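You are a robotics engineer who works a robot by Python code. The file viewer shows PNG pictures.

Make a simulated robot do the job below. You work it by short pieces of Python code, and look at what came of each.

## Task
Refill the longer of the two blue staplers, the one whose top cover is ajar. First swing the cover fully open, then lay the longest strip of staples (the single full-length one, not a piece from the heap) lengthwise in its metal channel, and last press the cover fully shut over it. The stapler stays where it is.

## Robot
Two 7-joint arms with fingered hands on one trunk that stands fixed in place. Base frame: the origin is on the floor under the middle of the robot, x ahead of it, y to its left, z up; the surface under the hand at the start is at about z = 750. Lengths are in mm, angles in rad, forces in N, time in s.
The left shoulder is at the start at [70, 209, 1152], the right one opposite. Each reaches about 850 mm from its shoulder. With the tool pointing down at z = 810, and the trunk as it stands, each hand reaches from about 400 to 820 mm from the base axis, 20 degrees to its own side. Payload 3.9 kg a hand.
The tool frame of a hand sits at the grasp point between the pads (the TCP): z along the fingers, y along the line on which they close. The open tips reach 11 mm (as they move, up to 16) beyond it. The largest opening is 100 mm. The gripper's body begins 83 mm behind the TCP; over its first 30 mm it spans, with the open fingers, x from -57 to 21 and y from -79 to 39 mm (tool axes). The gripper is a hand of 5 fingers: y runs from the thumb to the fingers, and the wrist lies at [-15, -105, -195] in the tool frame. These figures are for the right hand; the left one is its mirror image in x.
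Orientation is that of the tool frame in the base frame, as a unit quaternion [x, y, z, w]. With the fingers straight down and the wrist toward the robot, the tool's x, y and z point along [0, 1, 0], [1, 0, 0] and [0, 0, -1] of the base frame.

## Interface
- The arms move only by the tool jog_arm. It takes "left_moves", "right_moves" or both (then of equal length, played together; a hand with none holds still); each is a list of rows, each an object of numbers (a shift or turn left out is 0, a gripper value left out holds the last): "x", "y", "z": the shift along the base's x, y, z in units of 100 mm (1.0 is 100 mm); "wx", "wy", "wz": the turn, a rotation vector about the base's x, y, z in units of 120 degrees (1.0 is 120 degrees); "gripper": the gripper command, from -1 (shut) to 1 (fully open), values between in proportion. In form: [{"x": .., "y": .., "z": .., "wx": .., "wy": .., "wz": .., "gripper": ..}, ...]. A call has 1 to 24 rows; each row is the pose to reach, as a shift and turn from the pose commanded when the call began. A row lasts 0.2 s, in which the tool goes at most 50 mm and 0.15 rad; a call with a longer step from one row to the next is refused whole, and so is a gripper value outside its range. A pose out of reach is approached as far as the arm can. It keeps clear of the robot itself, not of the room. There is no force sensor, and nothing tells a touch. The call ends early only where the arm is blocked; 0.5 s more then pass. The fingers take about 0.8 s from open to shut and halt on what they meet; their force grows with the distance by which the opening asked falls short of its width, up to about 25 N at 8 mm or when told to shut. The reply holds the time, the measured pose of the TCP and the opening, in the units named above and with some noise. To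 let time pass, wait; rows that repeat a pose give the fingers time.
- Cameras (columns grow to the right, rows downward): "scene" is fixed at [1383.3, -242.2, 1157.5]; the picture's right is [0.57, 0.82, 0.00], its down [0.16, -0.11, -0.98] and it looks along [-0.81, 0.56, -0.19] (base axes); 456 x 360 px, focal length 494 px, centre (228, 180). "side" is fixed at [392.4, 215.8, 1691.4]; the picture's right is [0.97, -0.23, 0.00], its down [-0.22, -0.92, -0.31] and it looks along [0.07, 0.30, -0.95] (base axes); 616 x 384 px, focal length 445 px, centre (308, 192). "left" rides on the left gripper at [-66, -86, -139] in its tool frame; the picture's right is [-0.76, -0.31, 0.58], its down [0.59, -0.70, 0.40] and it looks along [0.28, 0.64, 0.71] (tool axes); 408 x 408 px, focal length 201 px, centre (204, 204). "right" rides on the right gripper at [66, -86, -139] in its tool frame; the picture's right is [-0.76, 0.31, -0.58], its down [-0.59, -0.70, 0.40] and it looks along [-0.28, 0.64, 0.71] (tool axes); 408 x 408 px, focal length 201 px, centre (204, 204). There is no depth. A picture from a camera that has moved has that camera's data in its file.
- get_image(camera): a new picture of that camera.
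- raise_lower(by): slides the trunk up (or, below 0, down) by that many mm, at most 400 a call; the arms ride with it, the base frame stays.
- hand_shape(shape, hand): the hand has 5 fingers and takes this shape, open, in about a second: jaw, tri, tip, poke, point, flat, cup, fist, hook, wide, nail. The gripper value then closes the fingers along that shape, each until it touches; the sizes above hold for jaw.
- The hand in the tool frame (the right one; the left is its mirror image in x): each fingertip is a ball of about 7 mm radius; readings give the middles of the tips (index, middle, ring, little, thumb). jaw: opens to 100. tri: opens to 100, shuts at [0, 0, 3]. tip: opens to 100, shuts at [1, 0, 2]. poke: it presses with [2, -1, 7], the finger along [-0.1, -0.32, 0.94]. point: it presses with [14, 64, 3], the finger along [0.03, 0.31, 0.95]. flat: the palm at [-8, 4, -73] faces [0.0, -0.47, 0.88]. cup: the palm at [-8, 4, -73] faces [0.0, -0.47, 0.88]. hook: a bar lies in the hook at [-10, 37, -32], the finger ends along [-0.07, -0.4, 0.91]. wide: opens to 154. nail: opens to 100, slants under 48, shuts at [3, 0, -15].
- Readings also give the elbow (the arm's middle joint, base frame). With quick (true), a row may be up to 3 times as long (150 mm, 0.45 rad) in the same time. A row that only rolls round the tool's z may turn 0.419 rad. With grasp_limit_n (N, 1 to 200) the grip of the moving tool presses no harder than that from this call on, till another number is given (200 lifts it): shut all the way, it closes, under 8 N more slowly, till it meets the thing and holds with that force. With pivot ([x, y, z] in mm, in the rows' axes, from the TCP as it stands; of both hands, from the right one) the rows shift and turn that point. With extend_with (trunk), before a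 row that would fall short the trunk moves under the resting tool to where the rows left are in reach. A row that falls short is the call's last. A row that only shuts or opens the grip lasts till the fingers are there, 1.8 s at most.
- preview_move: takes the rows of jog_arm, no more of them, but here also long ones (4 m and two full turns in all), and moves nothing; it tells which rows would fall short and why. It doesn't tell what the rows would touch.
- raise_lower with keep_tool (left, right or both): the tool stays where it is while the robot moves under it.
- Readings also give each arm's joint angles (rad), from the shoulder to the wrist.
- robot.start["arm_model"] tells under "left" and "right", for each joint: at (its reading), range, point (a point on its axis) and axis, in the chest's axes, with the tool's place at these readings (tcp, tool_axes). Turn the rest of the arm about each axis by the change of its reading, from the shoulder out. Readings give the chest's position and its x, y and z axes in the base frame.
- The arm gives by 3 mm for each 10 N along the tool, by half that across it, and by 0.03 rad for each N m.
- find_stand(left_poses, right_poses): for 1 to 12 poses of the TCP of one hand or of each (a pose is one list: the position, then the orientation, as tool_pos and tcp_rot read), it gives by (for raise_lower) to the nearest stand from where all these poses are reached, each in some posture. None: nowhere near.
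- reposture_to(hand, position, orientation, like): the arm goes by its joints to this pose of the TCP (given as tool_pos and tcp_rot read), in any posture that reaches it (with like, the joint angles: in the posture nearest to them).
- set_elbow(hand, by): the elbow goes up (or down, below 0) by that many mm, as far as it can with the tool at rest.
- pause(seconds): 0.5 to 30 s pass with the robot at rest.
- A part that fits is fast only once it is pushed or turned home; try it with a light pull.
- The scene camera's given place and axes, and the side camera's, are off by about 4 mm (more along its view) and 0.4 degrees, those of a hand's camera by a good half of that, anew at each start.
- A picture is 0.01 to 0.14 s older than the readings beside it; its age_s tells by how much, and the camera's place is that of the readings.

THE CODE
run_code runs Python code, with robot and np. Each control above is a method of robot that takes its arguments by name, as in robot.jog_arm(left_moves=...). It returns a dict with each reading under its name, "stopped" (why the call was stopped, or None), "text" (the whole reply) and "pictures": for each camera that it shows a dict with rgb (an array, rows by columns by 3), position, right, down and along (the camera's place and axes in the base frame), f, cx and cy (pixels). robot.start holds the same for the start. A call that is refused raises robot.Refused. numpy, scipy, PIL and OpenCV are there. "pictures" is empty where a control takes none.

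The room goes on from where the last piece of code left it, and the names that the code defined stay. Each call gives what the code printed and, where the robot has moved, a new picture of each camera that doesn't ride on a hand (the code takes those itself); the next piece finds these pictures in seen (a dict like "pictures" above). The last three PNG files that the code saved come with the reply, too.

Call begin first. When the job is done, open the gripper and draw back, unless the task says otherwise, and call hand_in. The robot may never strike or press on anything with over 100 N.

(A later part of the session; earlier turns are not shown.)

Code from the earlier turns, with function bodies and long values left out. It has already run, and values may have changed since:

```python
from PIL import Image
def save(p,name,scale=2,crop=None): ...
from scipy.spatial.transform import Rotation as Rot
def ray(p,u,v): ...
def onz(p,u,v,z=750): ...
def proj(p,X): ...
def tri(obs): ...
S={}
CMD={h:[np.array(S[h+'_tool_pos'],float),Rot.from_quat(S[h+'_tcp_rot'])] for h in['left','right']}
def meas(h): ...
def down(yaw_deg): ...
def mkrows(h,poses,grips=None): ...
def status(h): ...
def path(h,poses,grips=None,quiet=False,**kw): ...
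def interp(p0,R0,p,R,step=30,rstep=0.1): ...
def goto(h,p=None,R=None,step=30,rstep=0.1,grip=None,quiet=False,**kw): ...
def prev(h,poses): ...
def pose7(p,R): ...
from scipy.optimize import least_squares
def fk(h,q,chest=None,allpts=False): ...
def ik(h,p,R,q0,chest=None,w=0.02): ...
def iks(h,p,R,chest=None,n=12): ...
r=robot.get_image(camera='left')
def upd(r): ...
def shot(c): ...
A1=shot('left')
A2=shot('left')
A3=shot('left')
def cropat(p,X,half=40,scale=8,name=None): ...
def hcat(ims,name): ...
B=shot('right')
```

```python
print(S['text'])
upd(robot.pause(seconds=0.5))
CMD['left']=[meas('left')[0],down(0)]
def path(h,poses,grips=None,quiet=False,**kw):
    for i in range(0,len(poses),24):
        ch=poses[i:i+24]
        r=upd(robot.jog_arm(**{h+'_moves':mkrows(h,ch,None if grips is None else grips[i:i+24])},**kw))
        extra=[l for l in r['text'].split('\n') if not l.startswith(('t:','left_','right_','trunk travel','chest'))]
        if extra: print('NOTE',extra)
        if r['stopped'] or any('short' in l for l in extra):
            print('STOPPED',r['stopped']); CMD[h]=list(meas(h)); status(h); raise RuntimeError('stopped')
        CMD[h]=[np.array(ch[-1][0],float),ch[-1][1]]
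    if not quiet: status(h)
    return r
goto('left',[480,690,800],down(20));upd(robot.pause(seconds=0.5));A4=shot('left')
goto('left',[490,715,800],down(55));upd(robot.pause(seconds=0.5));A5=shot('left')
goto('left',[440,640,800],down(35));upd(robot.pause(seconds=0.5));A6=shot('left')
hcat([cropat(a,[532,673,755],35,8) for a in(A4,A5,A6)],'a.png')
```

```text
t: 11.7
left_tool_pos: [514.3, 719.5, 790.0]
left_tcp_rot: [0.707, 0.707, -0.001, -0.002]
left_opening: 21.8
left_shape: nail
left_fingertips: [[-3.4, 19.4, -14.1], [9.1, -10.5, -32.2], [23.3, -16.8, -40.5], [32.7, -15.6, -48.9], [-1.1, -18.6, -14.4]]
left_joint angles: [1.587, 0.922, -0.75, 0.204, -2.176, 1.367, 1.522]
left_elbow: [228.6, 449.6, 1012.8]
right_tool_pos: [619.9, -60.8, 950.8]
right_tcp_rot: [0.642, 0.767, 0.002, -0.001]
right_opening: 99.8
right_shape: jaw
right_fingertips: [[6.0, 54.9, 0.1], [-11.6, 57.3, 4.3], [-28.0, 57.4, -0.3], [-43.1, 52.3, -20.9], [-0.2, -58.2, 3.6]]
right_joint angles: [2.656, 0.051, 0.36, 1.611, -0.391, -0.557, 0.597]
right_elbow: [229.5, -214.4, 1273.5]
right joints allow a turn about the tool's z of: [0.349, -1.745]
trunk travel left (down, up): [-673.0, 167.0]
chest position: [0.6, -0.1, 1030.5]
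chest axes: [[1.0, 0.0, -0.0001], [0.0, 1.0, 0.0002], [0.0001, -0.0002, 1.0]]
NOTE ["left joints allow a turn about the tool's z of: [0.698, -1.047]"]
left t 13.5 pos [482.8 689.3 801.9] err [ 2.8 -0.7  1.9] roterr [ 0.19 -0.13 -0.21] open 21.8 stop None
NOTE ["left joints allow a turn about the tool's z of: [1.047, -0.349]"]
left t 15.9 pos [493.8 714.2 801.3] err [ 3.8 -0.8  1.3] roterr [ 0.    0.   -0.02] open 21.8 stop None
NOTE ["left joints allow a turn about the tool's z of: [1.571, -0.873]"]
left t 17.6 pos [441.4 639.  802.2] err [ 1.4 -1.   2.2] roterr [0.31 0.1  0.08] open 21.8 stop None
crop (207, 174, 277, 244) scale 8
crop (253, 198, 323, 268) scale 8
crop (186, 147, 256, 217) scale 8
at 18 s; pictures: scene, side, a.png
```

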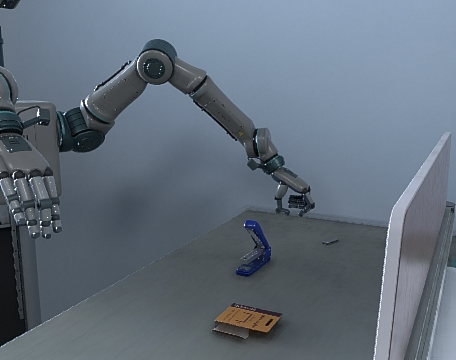

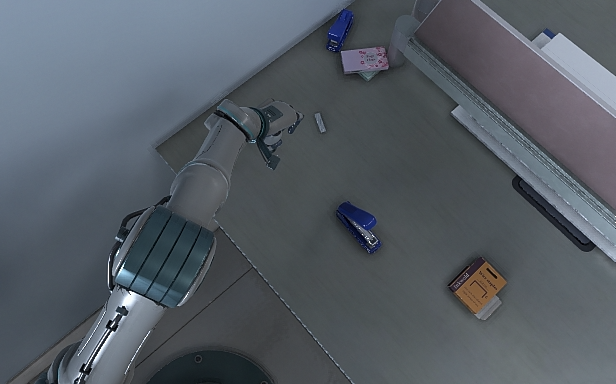

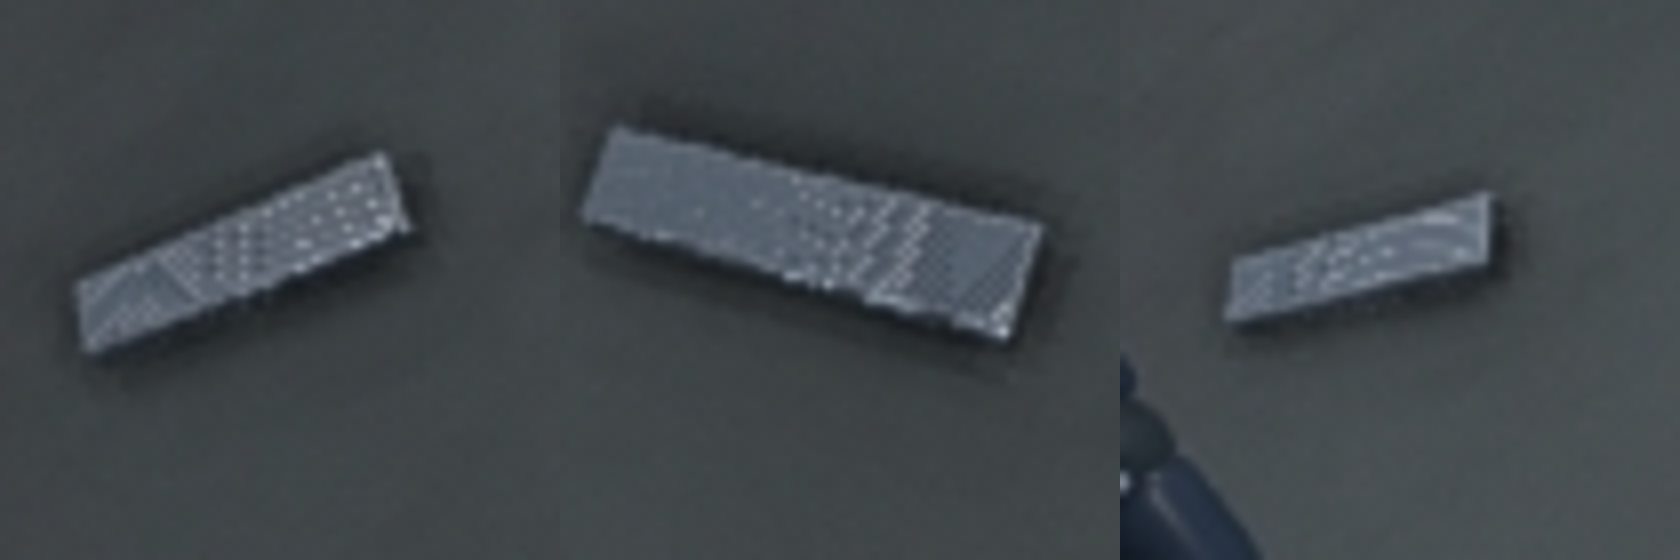

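```python
obs={'SE':[(A2,208,166,440,198),(A3,215,166,432,206),(A4,207,174,384,151),(A5,253,198,485,226),(A6,186,147,372,192)],
'SW':[(A2,208,166,497,265),(A3,215,166,492,273),(A4,207,174,405,219),(A5,253,198,447,338),(A6,186,147,371,258)],
'NE':[(A2,208,166,133,453),(A3,215,166,116,462),(A4,207,174,75,284),(A5,253,198,55,126),(A6,186,147,113,261)],
'NW':[(A2,208,166,180,523),(A3,215,166,164,542),(A4,207,174,85,352),(A5,253,198,22,217),(A6,186,147,106,321)]}
for k,o in obs.items():
    print(k,tri([(p,a+x/8,b+y/8) for p,a,b,x,y in o]))
    print('    ',[onz(p,a+x/8,b+y/8,756)[:2] for p,a,b,x,y in o])
goto('left',[430,520,830],down(24));goto('left',[440,470,800]);upd(robot.pause(seconds=0.5));C1=shot('left')
save(C1,'l.png',2.5)
cropat(C1,[550,410,800],75,7,'a.png')
```

```text
SE (array([543.75, 654.97, 757.72]), [array([-1.2, -0.2]), array([ 0. , -1.2]), array([-0.3,  0.9]), array([-0.3,  0.8]), array([0.8, 0.1])])
     [array([543.92, 654.19]), array([543.8 , 655.65]), array([545.77, 654.98]), array([544.92, 655.45]), array([545.45, 657.23])]
SW (array([531.71, 654.13, 757.29]), [array([-1.3, -0.6]), array([ 0. , -1.4]), array([-0.2,  1.7]), array([0.3, 0.2]), array([0.4, 0.3])])
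     [array([531.16, 653.55]), array([531.28, 654.93]), array([534.33, 653.94]), array([532.03, 654.77]), array([533.16, 655.55])]
NE (array([540.38, 705.76, 757.21]), [array([-1.2, -0.7]), array([-0.2, -1. ]), array([-0.3,  1.1]), array([-0.4,  0.8]), array([1. , 0.2])])
     [array([539.55, 705.25]), array([540.01, 706.49]), array([542.41, 705.89]), array([541.57, 706.34]), array([541.86, 708.75])]
NW (array([527.95, 704.72, 756.99]), [array([-1.7, -0.7]), array([-0.4, -2. ]), array([-0.1,  1.6]), array([-0.3,  0.7]), array([0.8, 0.5])])
     [array([526.74, 703.73]), array([526.38, 705.63]), array([530.53, 705.03]), array([528.94, 705.29]), array([529.67, 707.34])]
NOTE ["left joints allow a turn about the tool's z of: [1.92, -0.349]"]
left t 19.6 pos [431.6 518.  829.2] err [ 1.6 -2.  -0.8] roterr [0.12 0.19 0.08] open 21.8 stop None
NOTE ["left joints allow a turn about the tool's z of: [2.094, -2.618]"]
left t 20.5 pos [440.7 468.3 799.2] err [ 0.7 -1.7 -0.8] roterr [0.19 0.29 0.24] open 21.8 stop None
crop (186, 50, 336, 200) scale 7
at 21 s; pictures: scene, side, l.png, a.png
```

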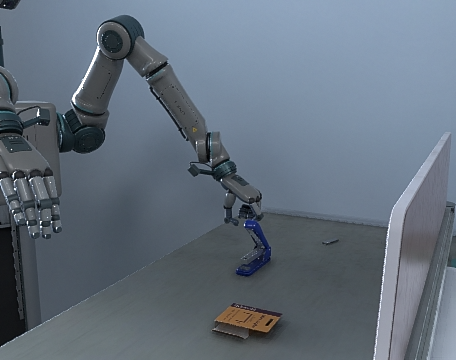

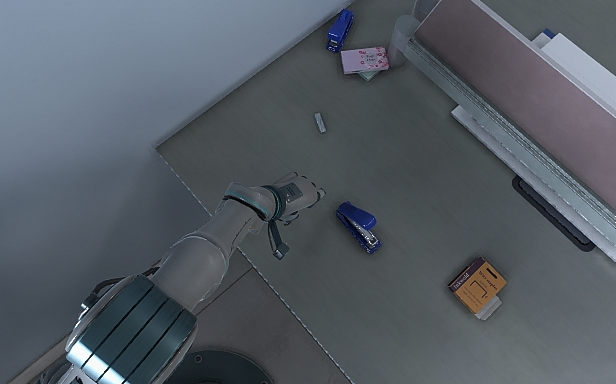

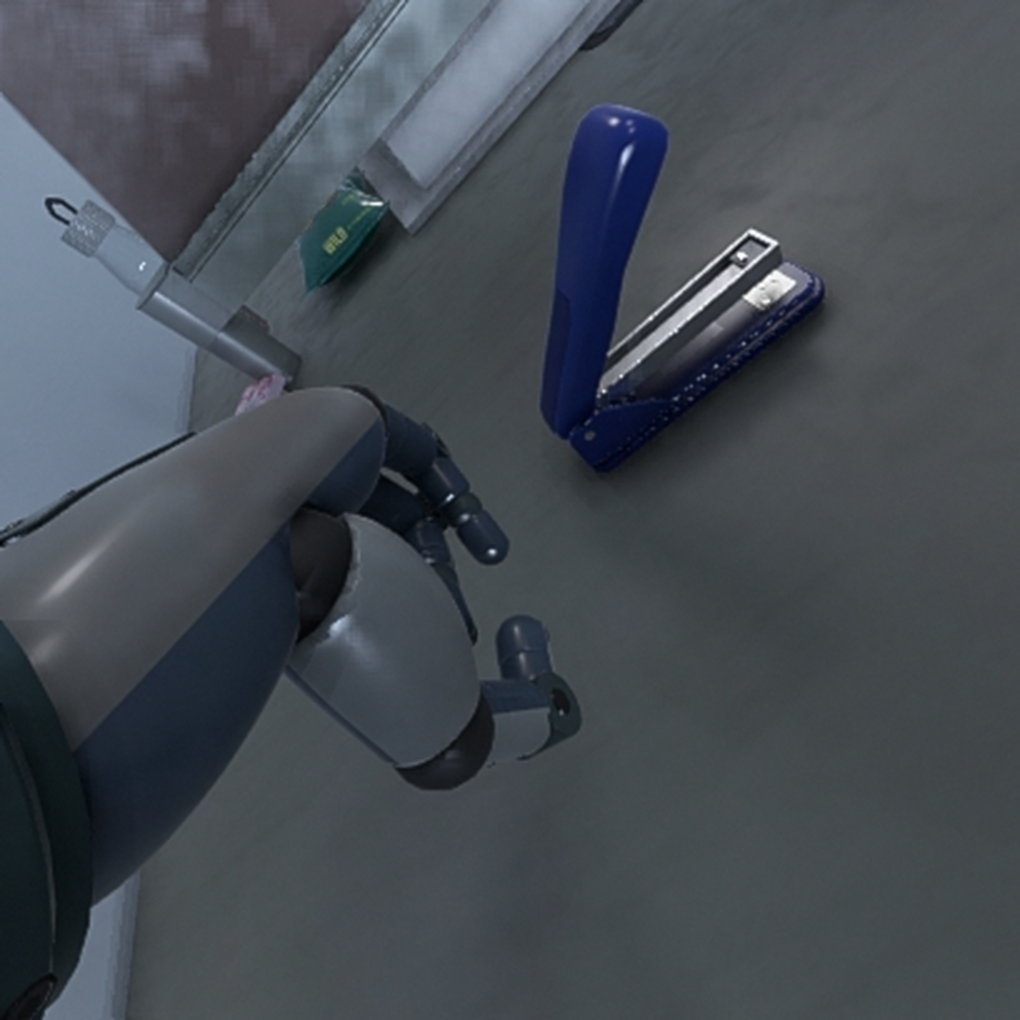

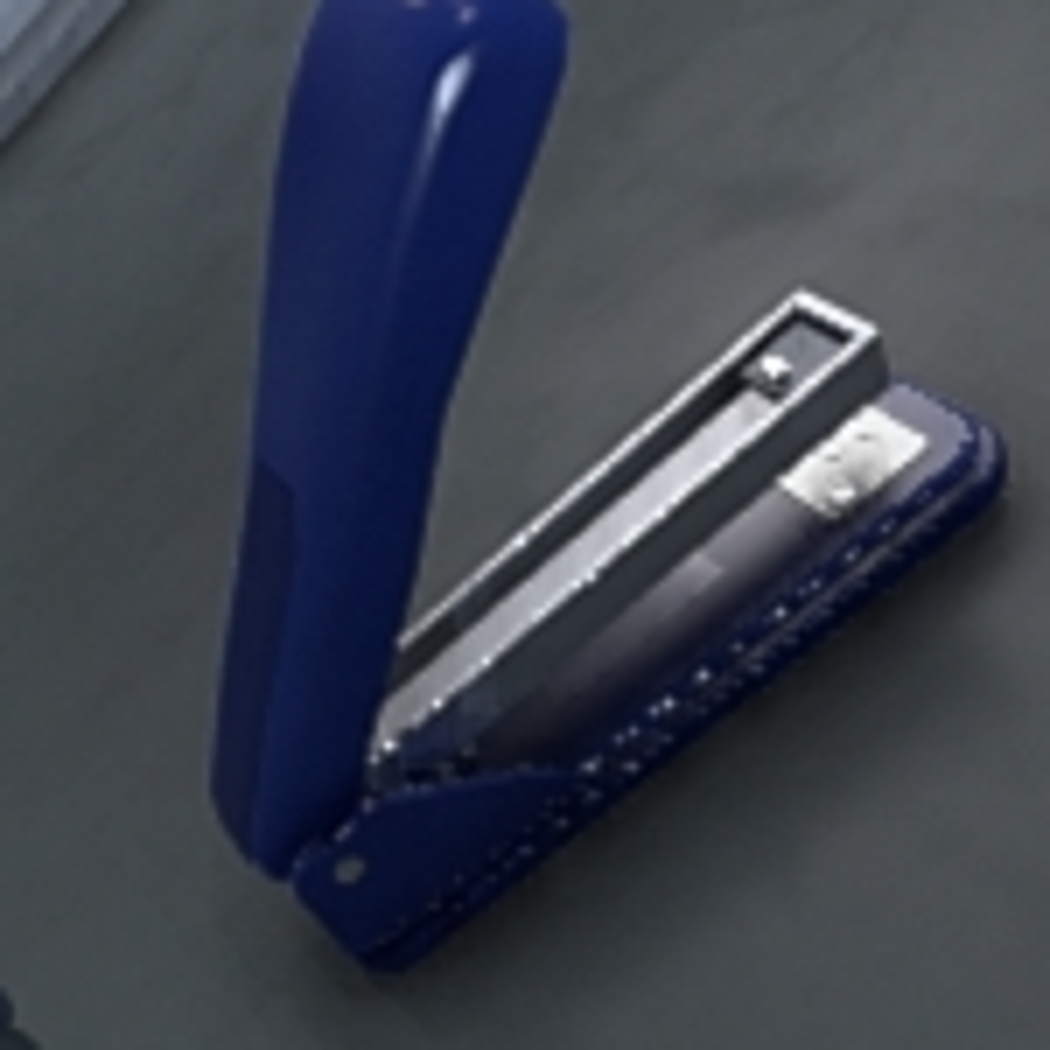

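```python
def path(h,poses,grips=None,quiet=False,**kw):
    for i in range(0,len(poses),24):
        ch=poses[i:i+24]
        r=upd(robot.jog_arm(**{h+'_moves':mkrows(h,ch,None if grips is None else grips[i:i+24])},**kw))
        extra=[l for l in r['text'].split('\n') if not l.startswith(('t:','left_','right_','trunk travel','chest')) and 'joints allow' not in l]
        if extra: print('NOTE',extra)
        if r['stopped'] or any('short' in l for l in extra):
            print('STOPPED',r['stopped']); CMD[h]=list(meas(h)); status(h); raise RuntimeError('stopped')
        CMD[h]=[np.array(ch[-1][0],float),ch[-1][1]]
    if not quiet: status(h)
    return r
def look(h,p=None,R=None,**kw):
    goto(h,p,R,**kw);upd(robot.pause(seconds=0.5));return shot(h)
C2=look('left',[480,390,790],down(45))
C3=look('left',[520,330,830],down(65))
cropat(C2,[550,410,800],85,6,'a.png');cropat(C3,[550,410,800],85,6,'b.png')
```

```text
left t 22.2 pos [481.  389.7 790.7] err [ 1.  -0.3  0.7] roterr [-0.11  0.04  0.23] open 21.8 stop None
left t 23.9 pos [521.6 328.8 831.4] err [ 1.6 -1.2  1.4] roterr [0.27 0.17 0.04] open 21.8 stop None
crop (125, 84, 295, 254) scale 6
crop (111, 113, 281, 283) scale 6
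at 24 s; pictures: scene, side, a.png, b.png
```

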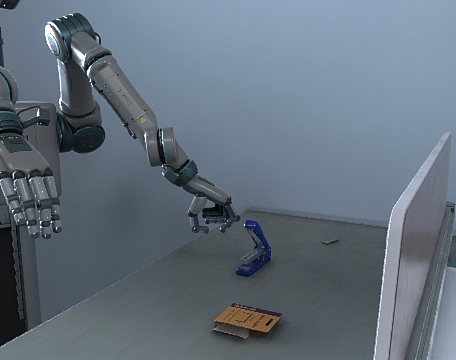

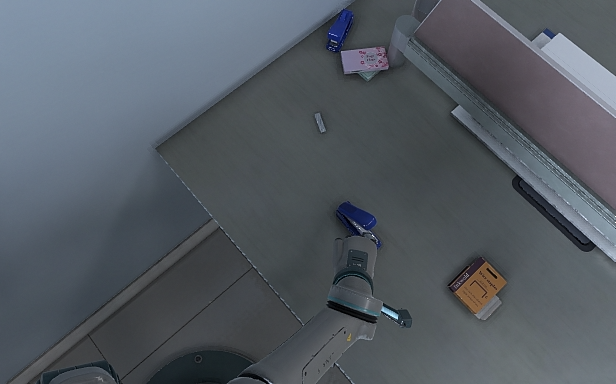

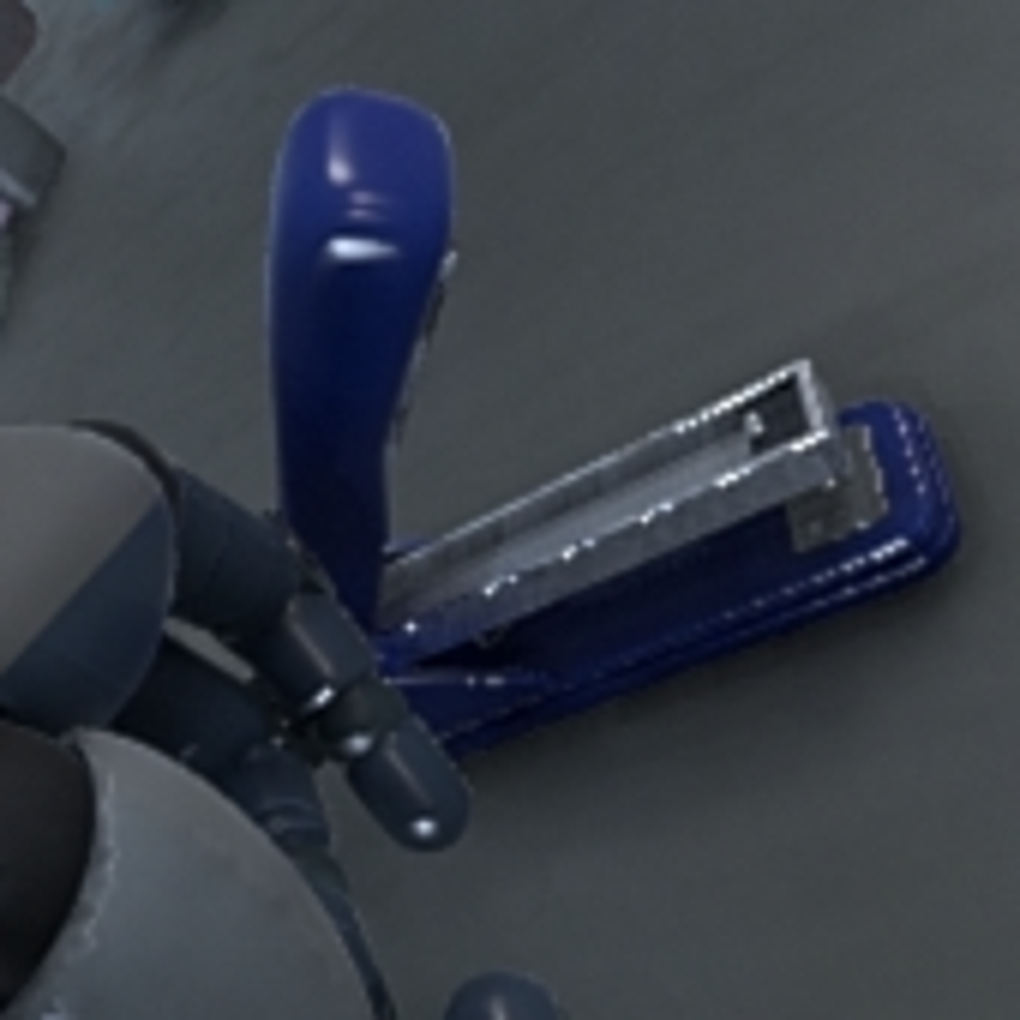

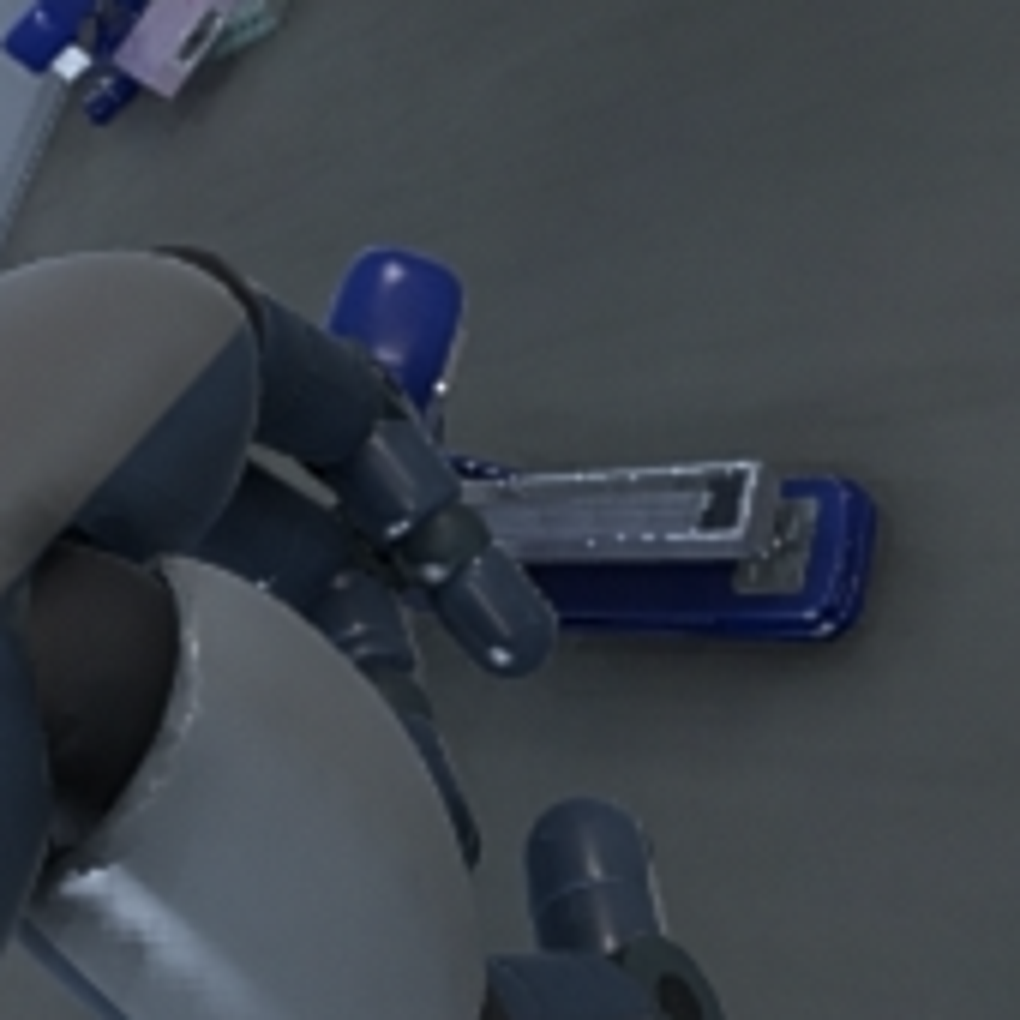

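```python
def T(name,o):
    X,res=tri([(p,a+x/s,b+y/s) for p,a,b,s,x,y in o]);print(name,X,res);return X
cE=T('chanE',[(C1,186,50,7,801,289),(C2,125,84,6,806,359),(C3,111,113,6,760,461)])
cW=T('chanW',[(C1,186,50,7,880,328),(C2,125,84,6,832,437),(C3,111,113,6,748,539)])
aF=T('anvF',[(C1,186,50,7,928,440),(C2,125,84,6,888,515),(C3,111,113,6,803,593)])
aR=T('anvR',[(C1,186,50,7,823,518),(C2,125,84,6,797,552),(C3,111,113,6,738,593)])
goto('left',[450,370,830],down(50))
C4=look('left',[440,470,790],down(65))
C5=look('left',[400,540,790],down(15))
cropat(C4,[550,410,800],85,6,'a.png');cropat(C5,[550,410,800],85,6,'b.png')
```

```text
chanE [583.48 371.4  787.87] [array([-0.6,  0.4]), array([ 0.6, -0.8]), array([-0.2,  0.5])]
chanW [569.13 363.93 787.24] [array([-0.2,  0.6]), array([ 0.4, -0.9]), array([-0.2,  0.3])]
anvF [567.75 361.68 766.19] [array([-0.2,  0.5]), array([ 0.8, -0.6]), array([-0.5, -0. ])]
anvR [561.54 376.26 765.55] [array([0.6, 0.8]), array([ 0.6, -0.6]), array([-0.7, -0.5])]
left t 25.3 pos [451.7 368.2 831.2] err [ 1.7 -1.8  1.2] roterr [-0.29 -0.14 -0.24] open 21.8 stop None
left t 26.6 pos [442.  471.3 792. ] err [2.  1.3 2. ] roterr [-0.31  0.19  0.04] open 21.8 stop None
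left t 29.3 pos [401.3 537.9 791.5] err [ 1.3 -2.1  1.5] roterr [ 0.21  0.27 -0.21] open 21.8 stop None
crop (269, 61, 439, 231) scale 6
crop (211, -31, 381, 139) scale 6
at 30 s; pictures: scene, side, a.png, b.png
```

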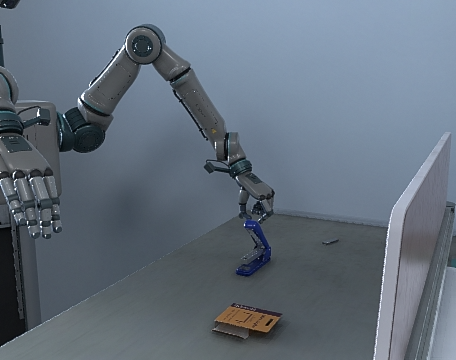

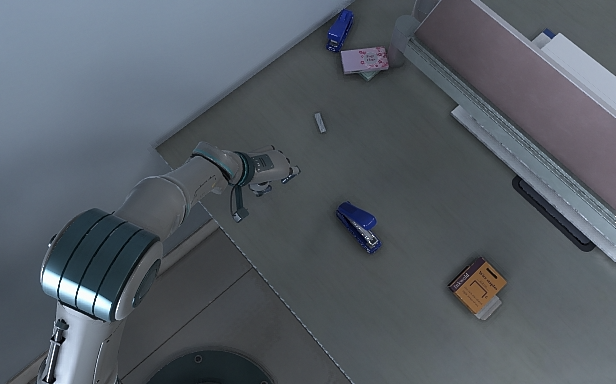

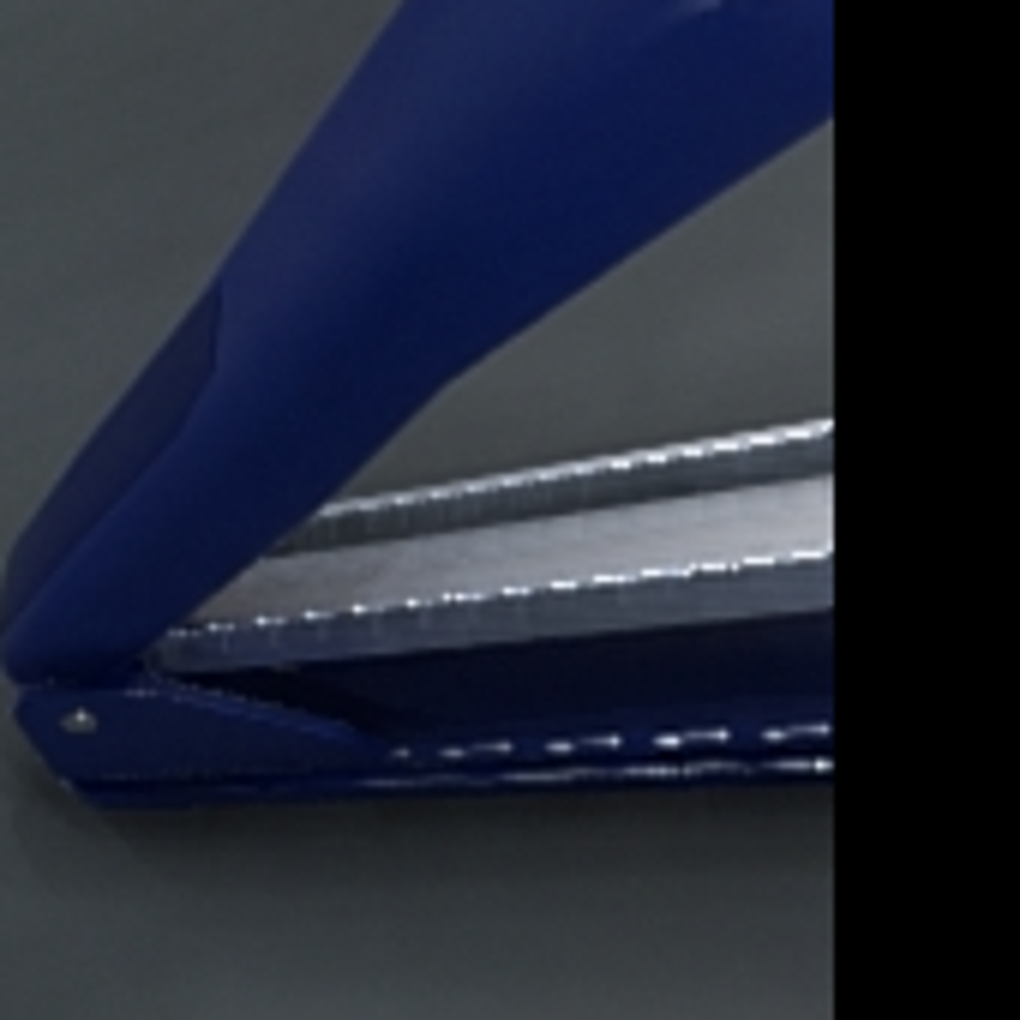

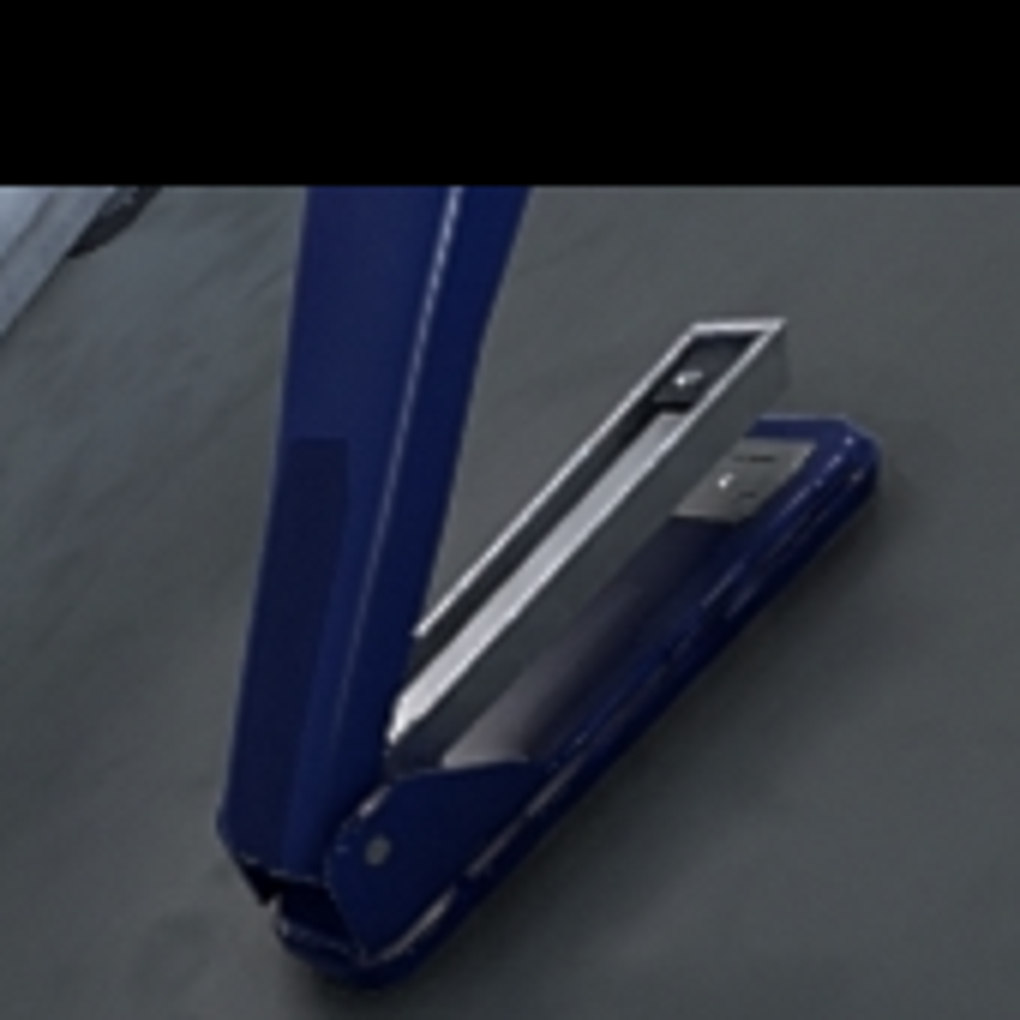

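```python
OB={k:[(p,a+x/8,b+y/8) for p,a,b,x,y in o] for k,o in obs.items()}
def add(k,o): OB.setdefault(k,[]).extend([(p,a+x/s,b+y/s) for p,a,b,s,x,y in o])
add('cE',[(C1,186,50,7,801,289),(C2,125,84,6,806,359),(C3,111,113,6,760,461),(C5,211,-31,6,694,322)])
add('cW',[(C1,186,50,7,880,328),(C2,125,84,6,832,437),(C3,111,113,6,748,539),(C5,211,-31,6,786,317)])
add('aF',[(C1,186,50,7,928,440),(C2,125,84,6,888,515),(C3,111,113,6,803,593),(C5,211,-31,6,815,444)])
add('aR',[(C1,186,50,7,823,518),(C2,125,84,6,797,552),(C3,111,113,6,738,593),(C5,211,-31,6,740,523)])
add('pin',[(C1,186,50,7,348,869),(C4,269,61,6,79,721),(C5,211,-31,6,377,851)])
def corr(p,c):
    q=dict(p); Rt=p['tool'][1]; dR=Rot.from_rotvec(Rt.apply(c[3:6]))
    q['position']=np.array(p['position'])+Rt.apply(c[:3])
    for k in('right','down','along'): q[k]=dR.apply(p[k])
    return q
# fingertip check
im=cropat(C1,C1['tool'][0]+C1['tool'][1].apply([-2,0,-14]),45,11)
from PIL import ImageDraw
d=ImageDraw.Draw(im);u0,v0=np.round(proj(C1,C1['tool'][0]+C1['tool'][1].apply([-2,0,-14])))-45
for t in C1['tips'][[0,4]]:
    X=C1['tool'][0]+C1['tool'][1].apply(t);u,v=(proj(C1,X)-[u0,v0])*11;r_=7*201/((X-C1['position'])@C1['along'])*11
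    d.ellipse([u-r_,v-r_,u+r_,v+r_],outline='red');print(u,v,r_)
im.save('a.png')
def bundle(OB):
    keys=list(OB);X0=np.array([tri(OB[k])[0] for k in keys])
    def f(x):
        c=x[:6];X=x[6:].reshape(-1,3);res=[c[:3]/2.0,c[3:]/0.004]
        for k,Xi in zip(keys,X):
            for p,u,v in OB[k]: res.append((proj(corr(p,c),Xi)-[u,v])/0.6)
        return np.concatenate(res)
    s=least_squares(f,np.r_[np.zeros(6),X0.ravel()],x_scale=np.r_[1,1,1,.002,.002,.002,np.ones(X0.size)])
    print('c',s.x[:3],np.degrees(s.x[3:6]),'rms px',0.6*np.sqrt(np.mean(s.fun[6:]**2)))
    return s.x[:6],dict(zip(keys,s.x[6:].reshape(-1,3)))
cL,PT=bundle(OB)
for k in PT: print(k,PT[k])
```

```text
crop (157, 192, 247, 282) scale 11
430.36225069766385 283.5259434290447 88.14017483308751
558.4776963543186 715.8032513029369 102.01295576366076
c [ 1.26  1.53 -0.17] [0.12 0.28 0.02] rms px 0.5798368002188928
SE [543.   656.8  759.29]
SW [530.83 656.   759.2 ]
NE [539.62 707.05 759.04]
NW [527.28 706.11 758.66]
cE [582.27 373.44 788.03]
cW [567.9  365.93 787.67]
aF [566.62 363.94 766.32]
aR [560.28 378.34 766.06]
pin [517.8  450.08 782.21]
at 30 s; pictures: a.png
```

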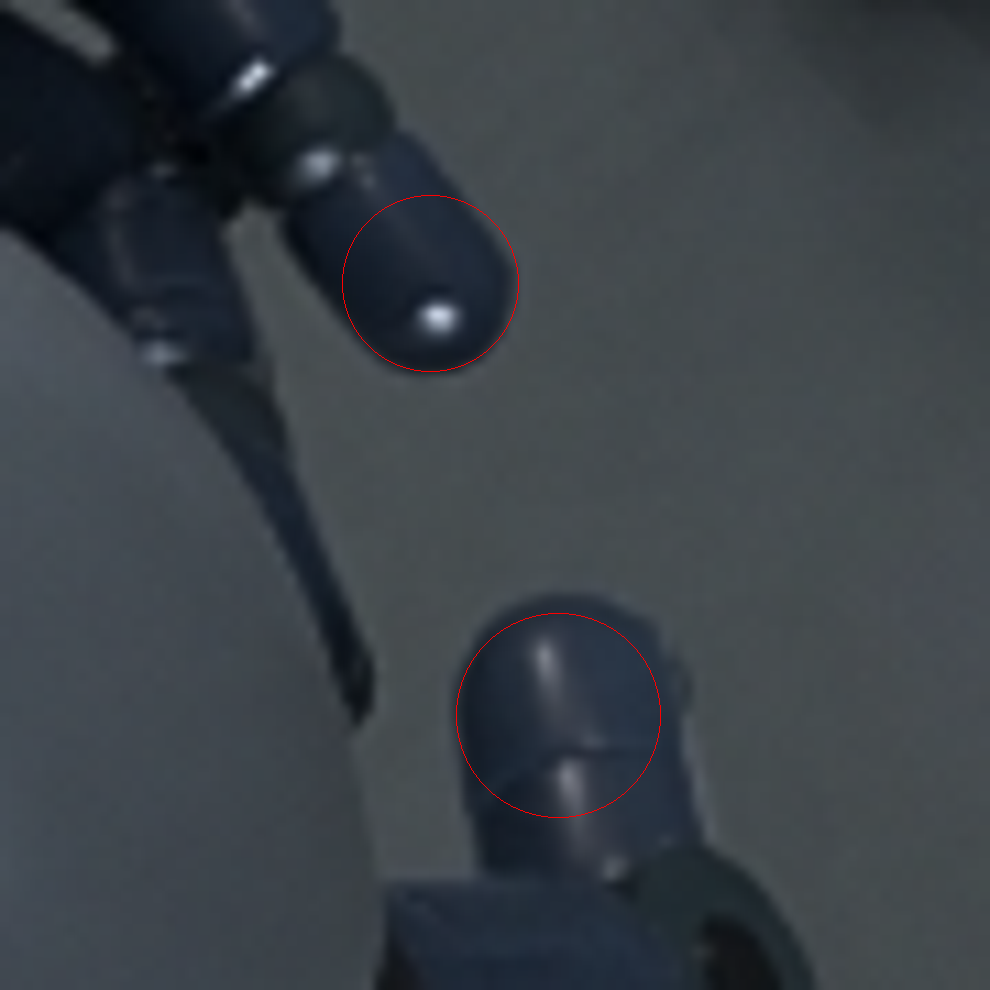

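```python
import cv2
TIPOB=[(C1,0,157+430/11,192+286/11),(C1,4,157+569/11,192+708/11)]
def bundle(OB):
    keys=list(OB);X0=np.array([tri(OB[k])[0] for k in keys])
    def f(x):
        c=x[:6];X=x[6:].reshape(-1,3);res=[c[:3]/2.0,c[3:]/0.004]
        for p,i,u,v in TIPOB: res.append((proj(corr(p,c),p['tool'][0]+p['tool'][1].apply(p['tips'][i]))-[u,v])/0.7)
        for k,Xi in zip(keys,X):
            for p,u,v in OB[k]: res.append((proj(corr(p,c),Xi)-[u,v])/0.6)
        return np.concatenate(res)
    s=least_squares(f,np.r_[np.zeros(6),X0.ravel()],x_scale=np.r_[1,1,1,.002,.002,.002,np.ones(X0.size)])
    print('c',s.x[:3],np.degrees(s.x[3:6]),'rms px',0.6*np.sqrt(np.mean(s.fun[6:]**2)),s.fun[6:10])
    return s.x[:6],dict(zip(keys,s.x[6:].reshape(-1,3)))
cL,PT=bundle(OB)
for k in PT: print(k,PT[k])
def rect(p,O,e1,e2,r1,r2,s=6,grid=10,gain=1.6):
    # picture right = e1, picture up = e2
    a=np.arange(r1[0],r1[1],1/s)+0.5/s;b=np.arange(r2[1],r2[0],-1/s)-0.5/s
    X=np.asarray(O)+a[None,:,None]*np.asarray(e1)+b[:,None,None]*np.asarray(e2)
    uv=(proj(p,X)-0.5).astype(np.float32)
    im=cv2.remap(np.asarray(p['rgb']).astype(np.uint8),uv[...,0],uv[...,1],cv2.INTER_CUBIC)
    im=(255*(im/255.)**(1/gain)).astype(np.uint8)
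    im=Image.fromarray(im);d=ImageDraw.Draw(im,'RGBA')
    if grid:
      for x in range(int(np.ceil(r1[0]/grid))*grid,int(r1[1]),grid):
        d.line([((x-r1[0])*s,0),((x-r1[0])*s,im.height)],fill=(255,255,0,110 if x==0 else 40));d.text(((x-r1[0])*s+2,1),str(x),fill='yellow')
      for y in range(int(np.ceil(r2[0]/grid))*grid,int(r2[1]),grid):
        d.line([(0,(r2[1]-y)*s),(im.width,(r2[1]-y)*s)],fill=(255,255,0,110 if y==0 else 40));d.text((1,(r2[1]-y)*s+1),str(y),fill='yellow')
    return im
def vcat(ims,name):
    W=max(i.width for i in ims);H=sum(i.height for i in ims);o=Image.new('RGB',(W,H));y=0
    for i in ims:o.paste(i,(0,y));y+=i.height
    o.save(name)
def frame(th):
    th=np.radians(th);return np.array([np.cos(th),np.sin(th),0]),np.array([-np.sin(th),np.cos(th),0])
ez=np.array([0,0,1.])
ea,eb=frame(-64.5)
F=(PT['cE']+PT['cW'])/2
vcat([rect(corr(c,cL),F,ea,eb,(-110,20),(-15,15),8) for c in(C1,C2,C3,C4,C5)],'a.png')
print((PT['pin']-F)@ea,(PT['pin']-F)@eb)
```

```text
c [0.99 1.48 1.56] [ 0.17  0.27 -0.  ] rms px 0.5803291058723117 [ 0.91 -1.36  0.02  0.73]
SE [543.16 656.58 757.03]
SW [530.96 655.77 756.96]
NE [539.77 706.97 756.7 ]
NW [527.4  706.03 756.33]
cE [582.38 373.17 786.07]
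cW [568.   365.65 785.72]
aF [566.72 363.65 764.35]
aR [560.37 378.05 764.08]
pin [517.98 449.87 780.15]
-97.24931690402995 -17.0003192615714
at 30 s; pictures: a.png
```

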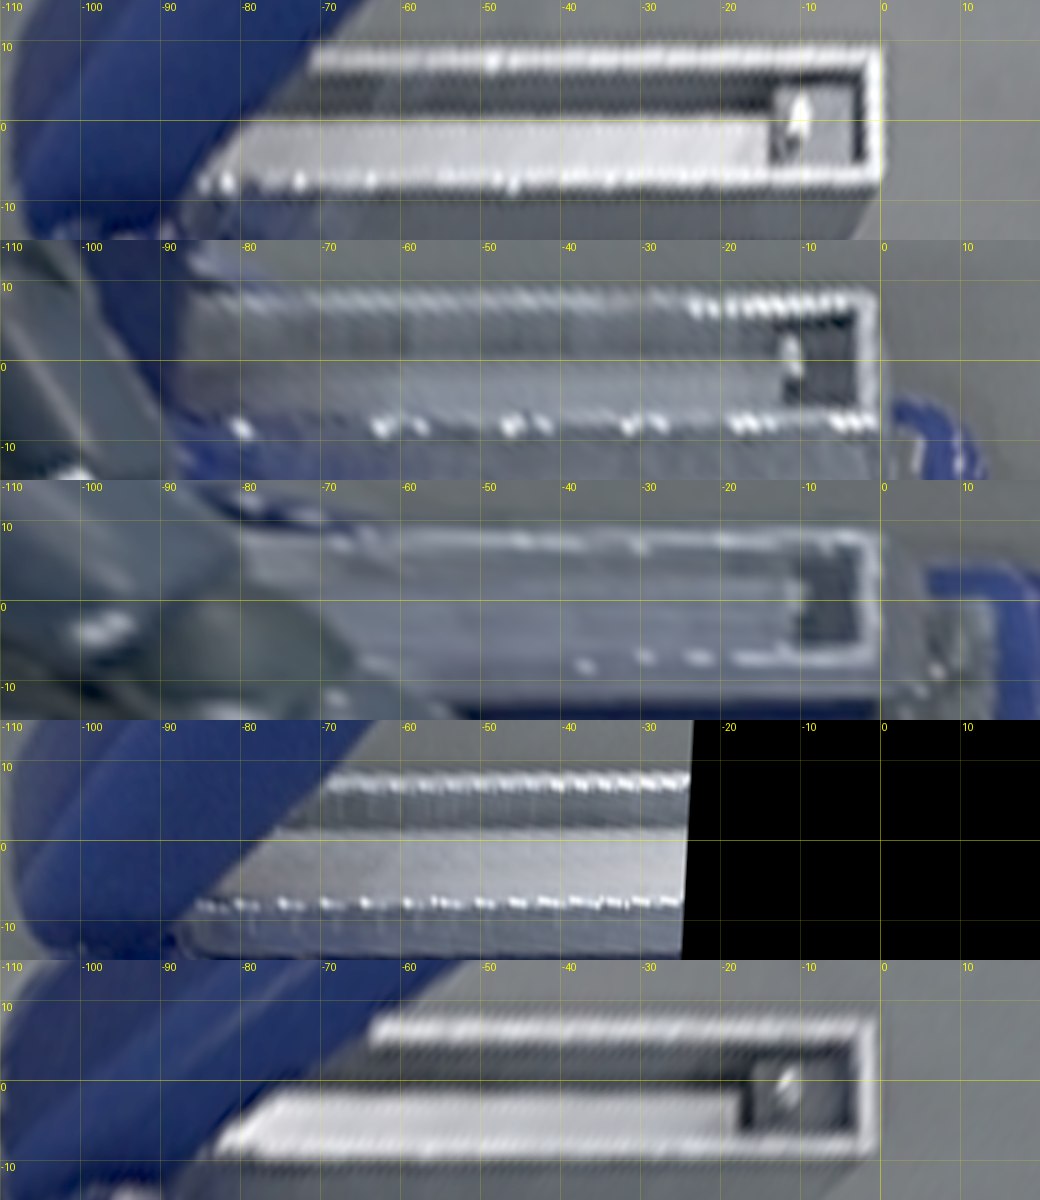

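```python
H=F-97.2*ea;H[2]=780.2
print(H)
H0=H.copy();H0[2]=750
hcat([rect(corr(c,cL),H0-13*eb,ea,ez,(-30,120),(-10,140),5,gain=2) for c in(C1,C2)],'a.png')
hcat([rect(c,H0+b*eb,ea,ez,(-30,120),(-10,140),5,gain=2) for c,b in((corr(C5,cL),-13),(seen['scene'],13))],'b.png')
for c in (C1,C2,C5,seen['scene']): d=c['position']-H;print(d@ea,d@eb,d[2])
```

```text
[533.35 457.14 780.2 ]
14.901620744500644 -165.37291167370776 160.39999999999998
128.84482707527187 -135.07529244276336 150.5999999999999
-80.04183224298708 -180.69089897010895 150.5
997.1322119456354 466.0785874207747 377.29999999999995
at 30 s; pictures: a.png, b.png
```

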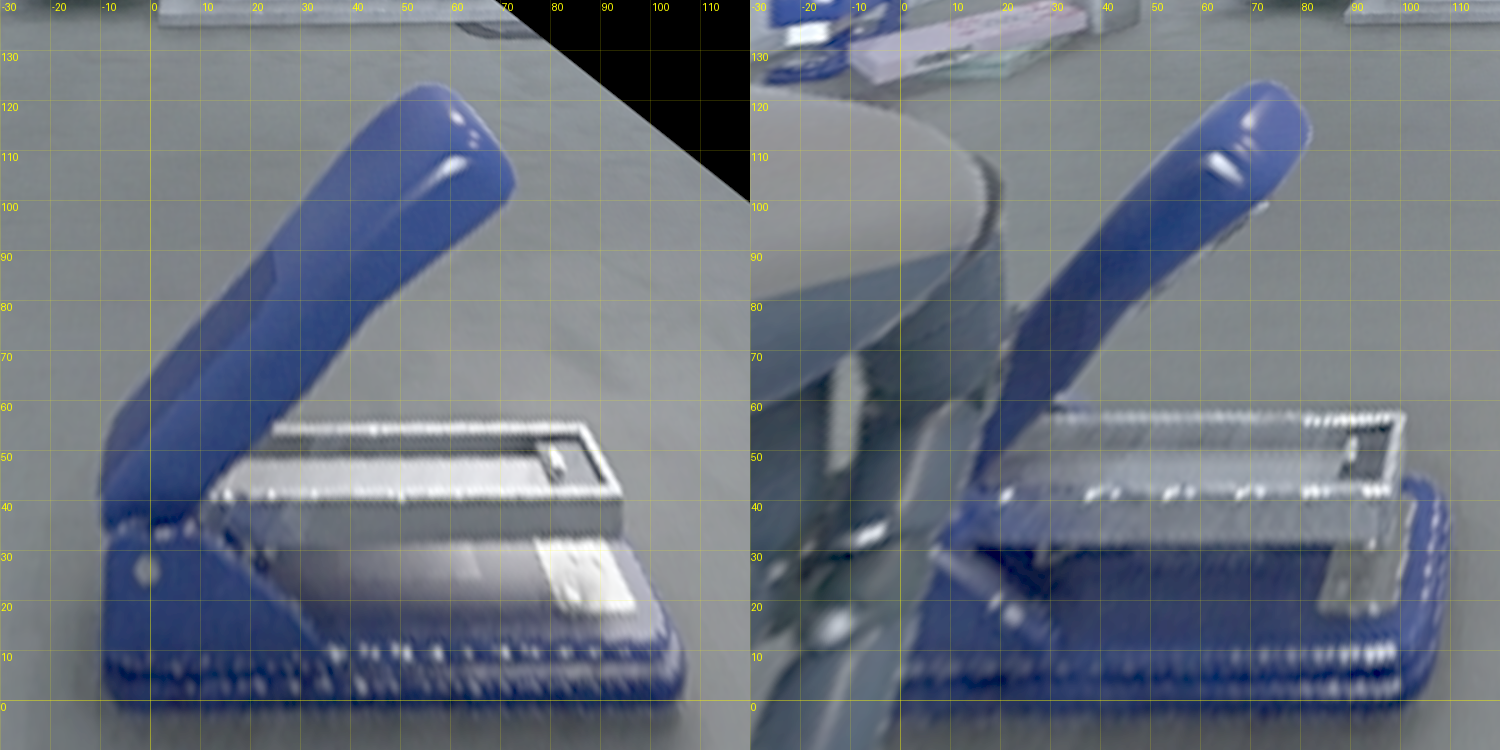

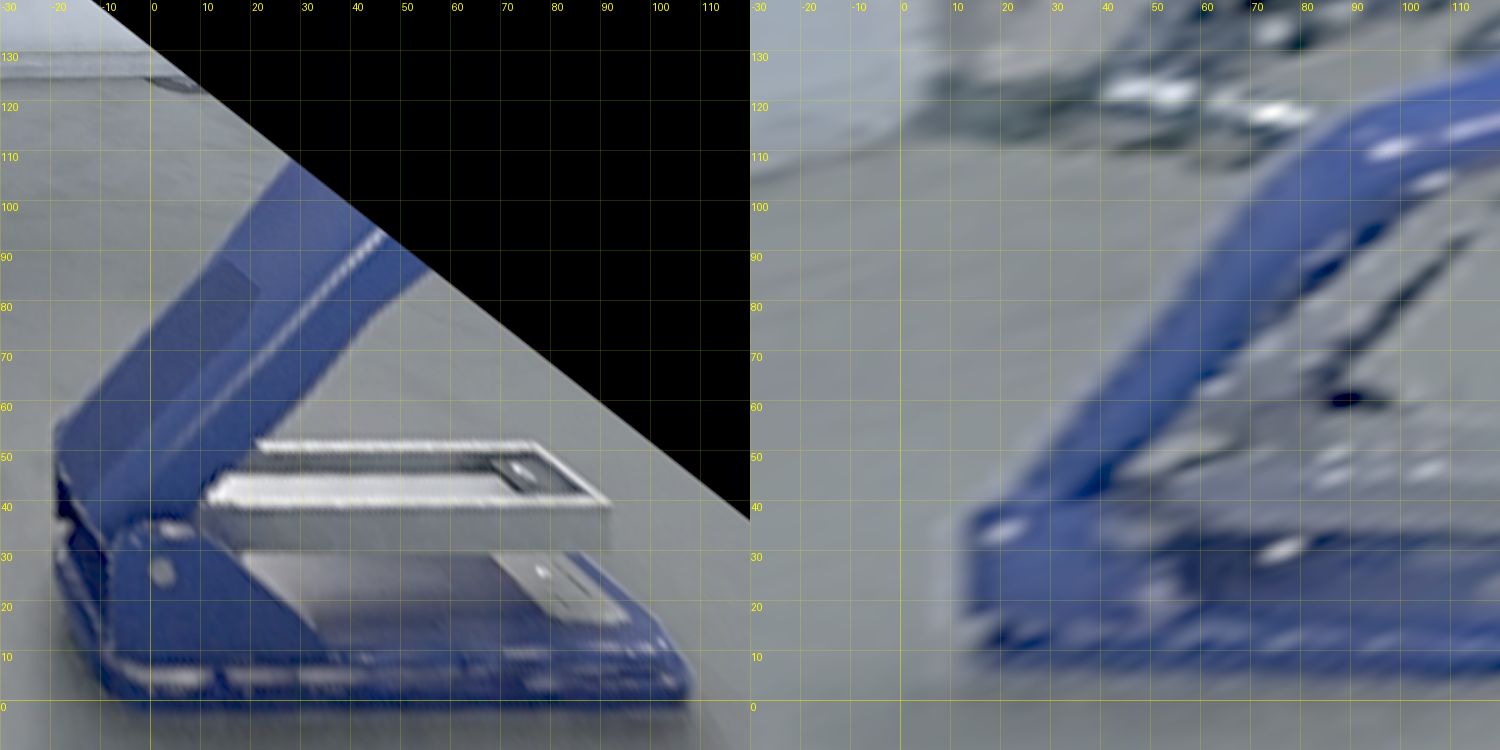

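```python
goto('left',[430,500,900],down(25.5))
r=upd(robot.hand_shape(shape='tip',hand='left'));print(S['left_fingertips'])
def grip(h,op,**kw):
    g=op/50-1
    path(h,[tuple(CMD[h])]*2,[g]*2,quiet=True,**kw);print('open',S[h+'_opening'],S[h+'_fingertips'])
grip('left',27);tips27=np.array(S['left_fingertips'])
grip('left',50)
def Rt(tau): return Rot.from_rotvec(-eb*np.radians(tau))*down(25.5)
def cov(th,u,n,b=0):
    t=np.radians(th);return H+ea*(u*np.cos(t)-n*np.sin(t))+ez*(u*np.sin(t)+n*np.cos(t))+eb*b
mid=(tips27[0]+tips27[4])/2;print(mid)
def pinchpose(th,tau,u=92,n=5,back=0):
    R=Rt(tau);return cov(th,u,n)-R.apply(mid+[0,0,back]),R
ps=[(np.array([500,400,930.]),Rt(-15)),pinchpose(46,-35,back=60)]+[pinchpose(th,th-81) for th in range(46,130,10)]
prev('left',ps)
prev('right',[(np.array([560,80,900.]),down(35)),(np.array([560,200,830.]),down(55)),(np.array([560,230,800.]),down(60))])
```

```text
left t 31.2 pos [430.4 498.9 899.5] err [ 0.4 -1.1 -0.5] roterr [-0.04  0.16  0.08] open 21.8 stop None
[[0.0, 55.0, -0.7], [9.1, -10.5, -32.2], [23.3, -16.8, -40.5], [32.7, -15.6, -48.9], [-1.9, -55.4, 3.0]]
open 20.8 [[-0.4, 19.7, 3.6], [9.3, -11.9, -31.9], [24.1, -16.9, -41.9], [32.8, -15.5, -49.8], [0.3, -18.3, 2.7]]
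open 53.1 [[-0.1, 31.0, 4.1], [9.2, -10.6, -32.0], [24.4, -16.6, -41.3], [32.7, -15.8, -48.8], [0.5, -33.4, 2.6]]
[-0.05  0.7   3.15]
left hand would fall short: row 1, 2, 3, 4, 5 (row 1: the arm would meet the robot's body; short by 9.0 mm and 0.017 rad; another posture of the arm reaches the last pose; with extend_with the robot looks for a place from which the rows are in reach)
left fingertips at the last pose, as now bent (base frame): [[538.0, 521.0, 852.0], [486.0, 532.0, 871.0], [473.0, 545.0, 867.0], [469.0, 556.0, 866.0], [480.0, 494.0, 853.0]]
every row is in reach
right fingertips at the last pose, as now bent (base frame): [[582.0, 280.0, 799.0], [598.0, 273.0, 795.0], [613.0, 265.0, 799.0], [624.0, 254.0, 820.0], [531.0, 179.0, 796.0]]
at 36 s; pictures: scene, side
```

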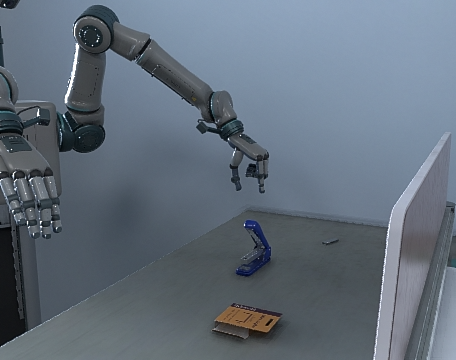

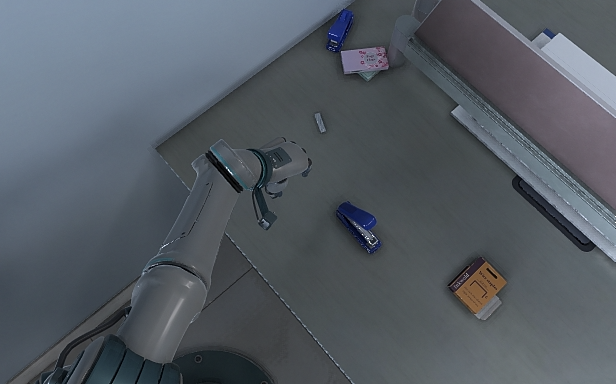

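```python
print(S['left_joint angles'],S['left_elbow'])
for t0,t1 in [(-20,40),(-10,40),(0,40)]:
    ps=interp(*CMD['left'],*pinchpose(46,t0,back=50),step=40)+[pinchpose(th,t0+(t1-t0)*(th-46)/100) for th in range(46,150,10)]
    print(t0,len(ps));prev('left',ps)
```

```text
[2.651, -0.096, -0.942, 2.072, -1.916, 0.709, 1.541] [220.2, 204.3, 1278.7]
-20 16
left hand would fall short: row 5, 6 (row 5: the arm would meet the robot's body; short by 30.0 mm and 0.052 rad; another posture of the arm reaches the last pose; with extend_with the robot looks for a place from which the rows are in reach)
left fingertips at the last pose, as now bent (base frame): [[529.0, 540.0, 828.0], [478.0, 549.0, 850.0], [465.0, 562.0, 847.0], [461.0, 574.0, 847.0], [471.0, 513.0, 829.0]]
-10 16
every row is in reach
left fingertips at the last pose, as now bent (base frame): [[529.0, 540.0, 828.0], [478.0, 549.0, 850.0], [465.0, 562.0, 847.0], [461.0, 574.0, 847.0], [471.0, 513.0, 829.0]]
0 16
every row is in reach
left fingertips at the last pose, as now bent (base frame): [[529.0, 540.0, 828.0], [478.0, 549.0, 850.0], [465.0, 562.0, 847.0], [461.0, 574.0, 847.0], [471.0, 513.0, 829.0]]
at 36 s; pictures: scene, side
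```

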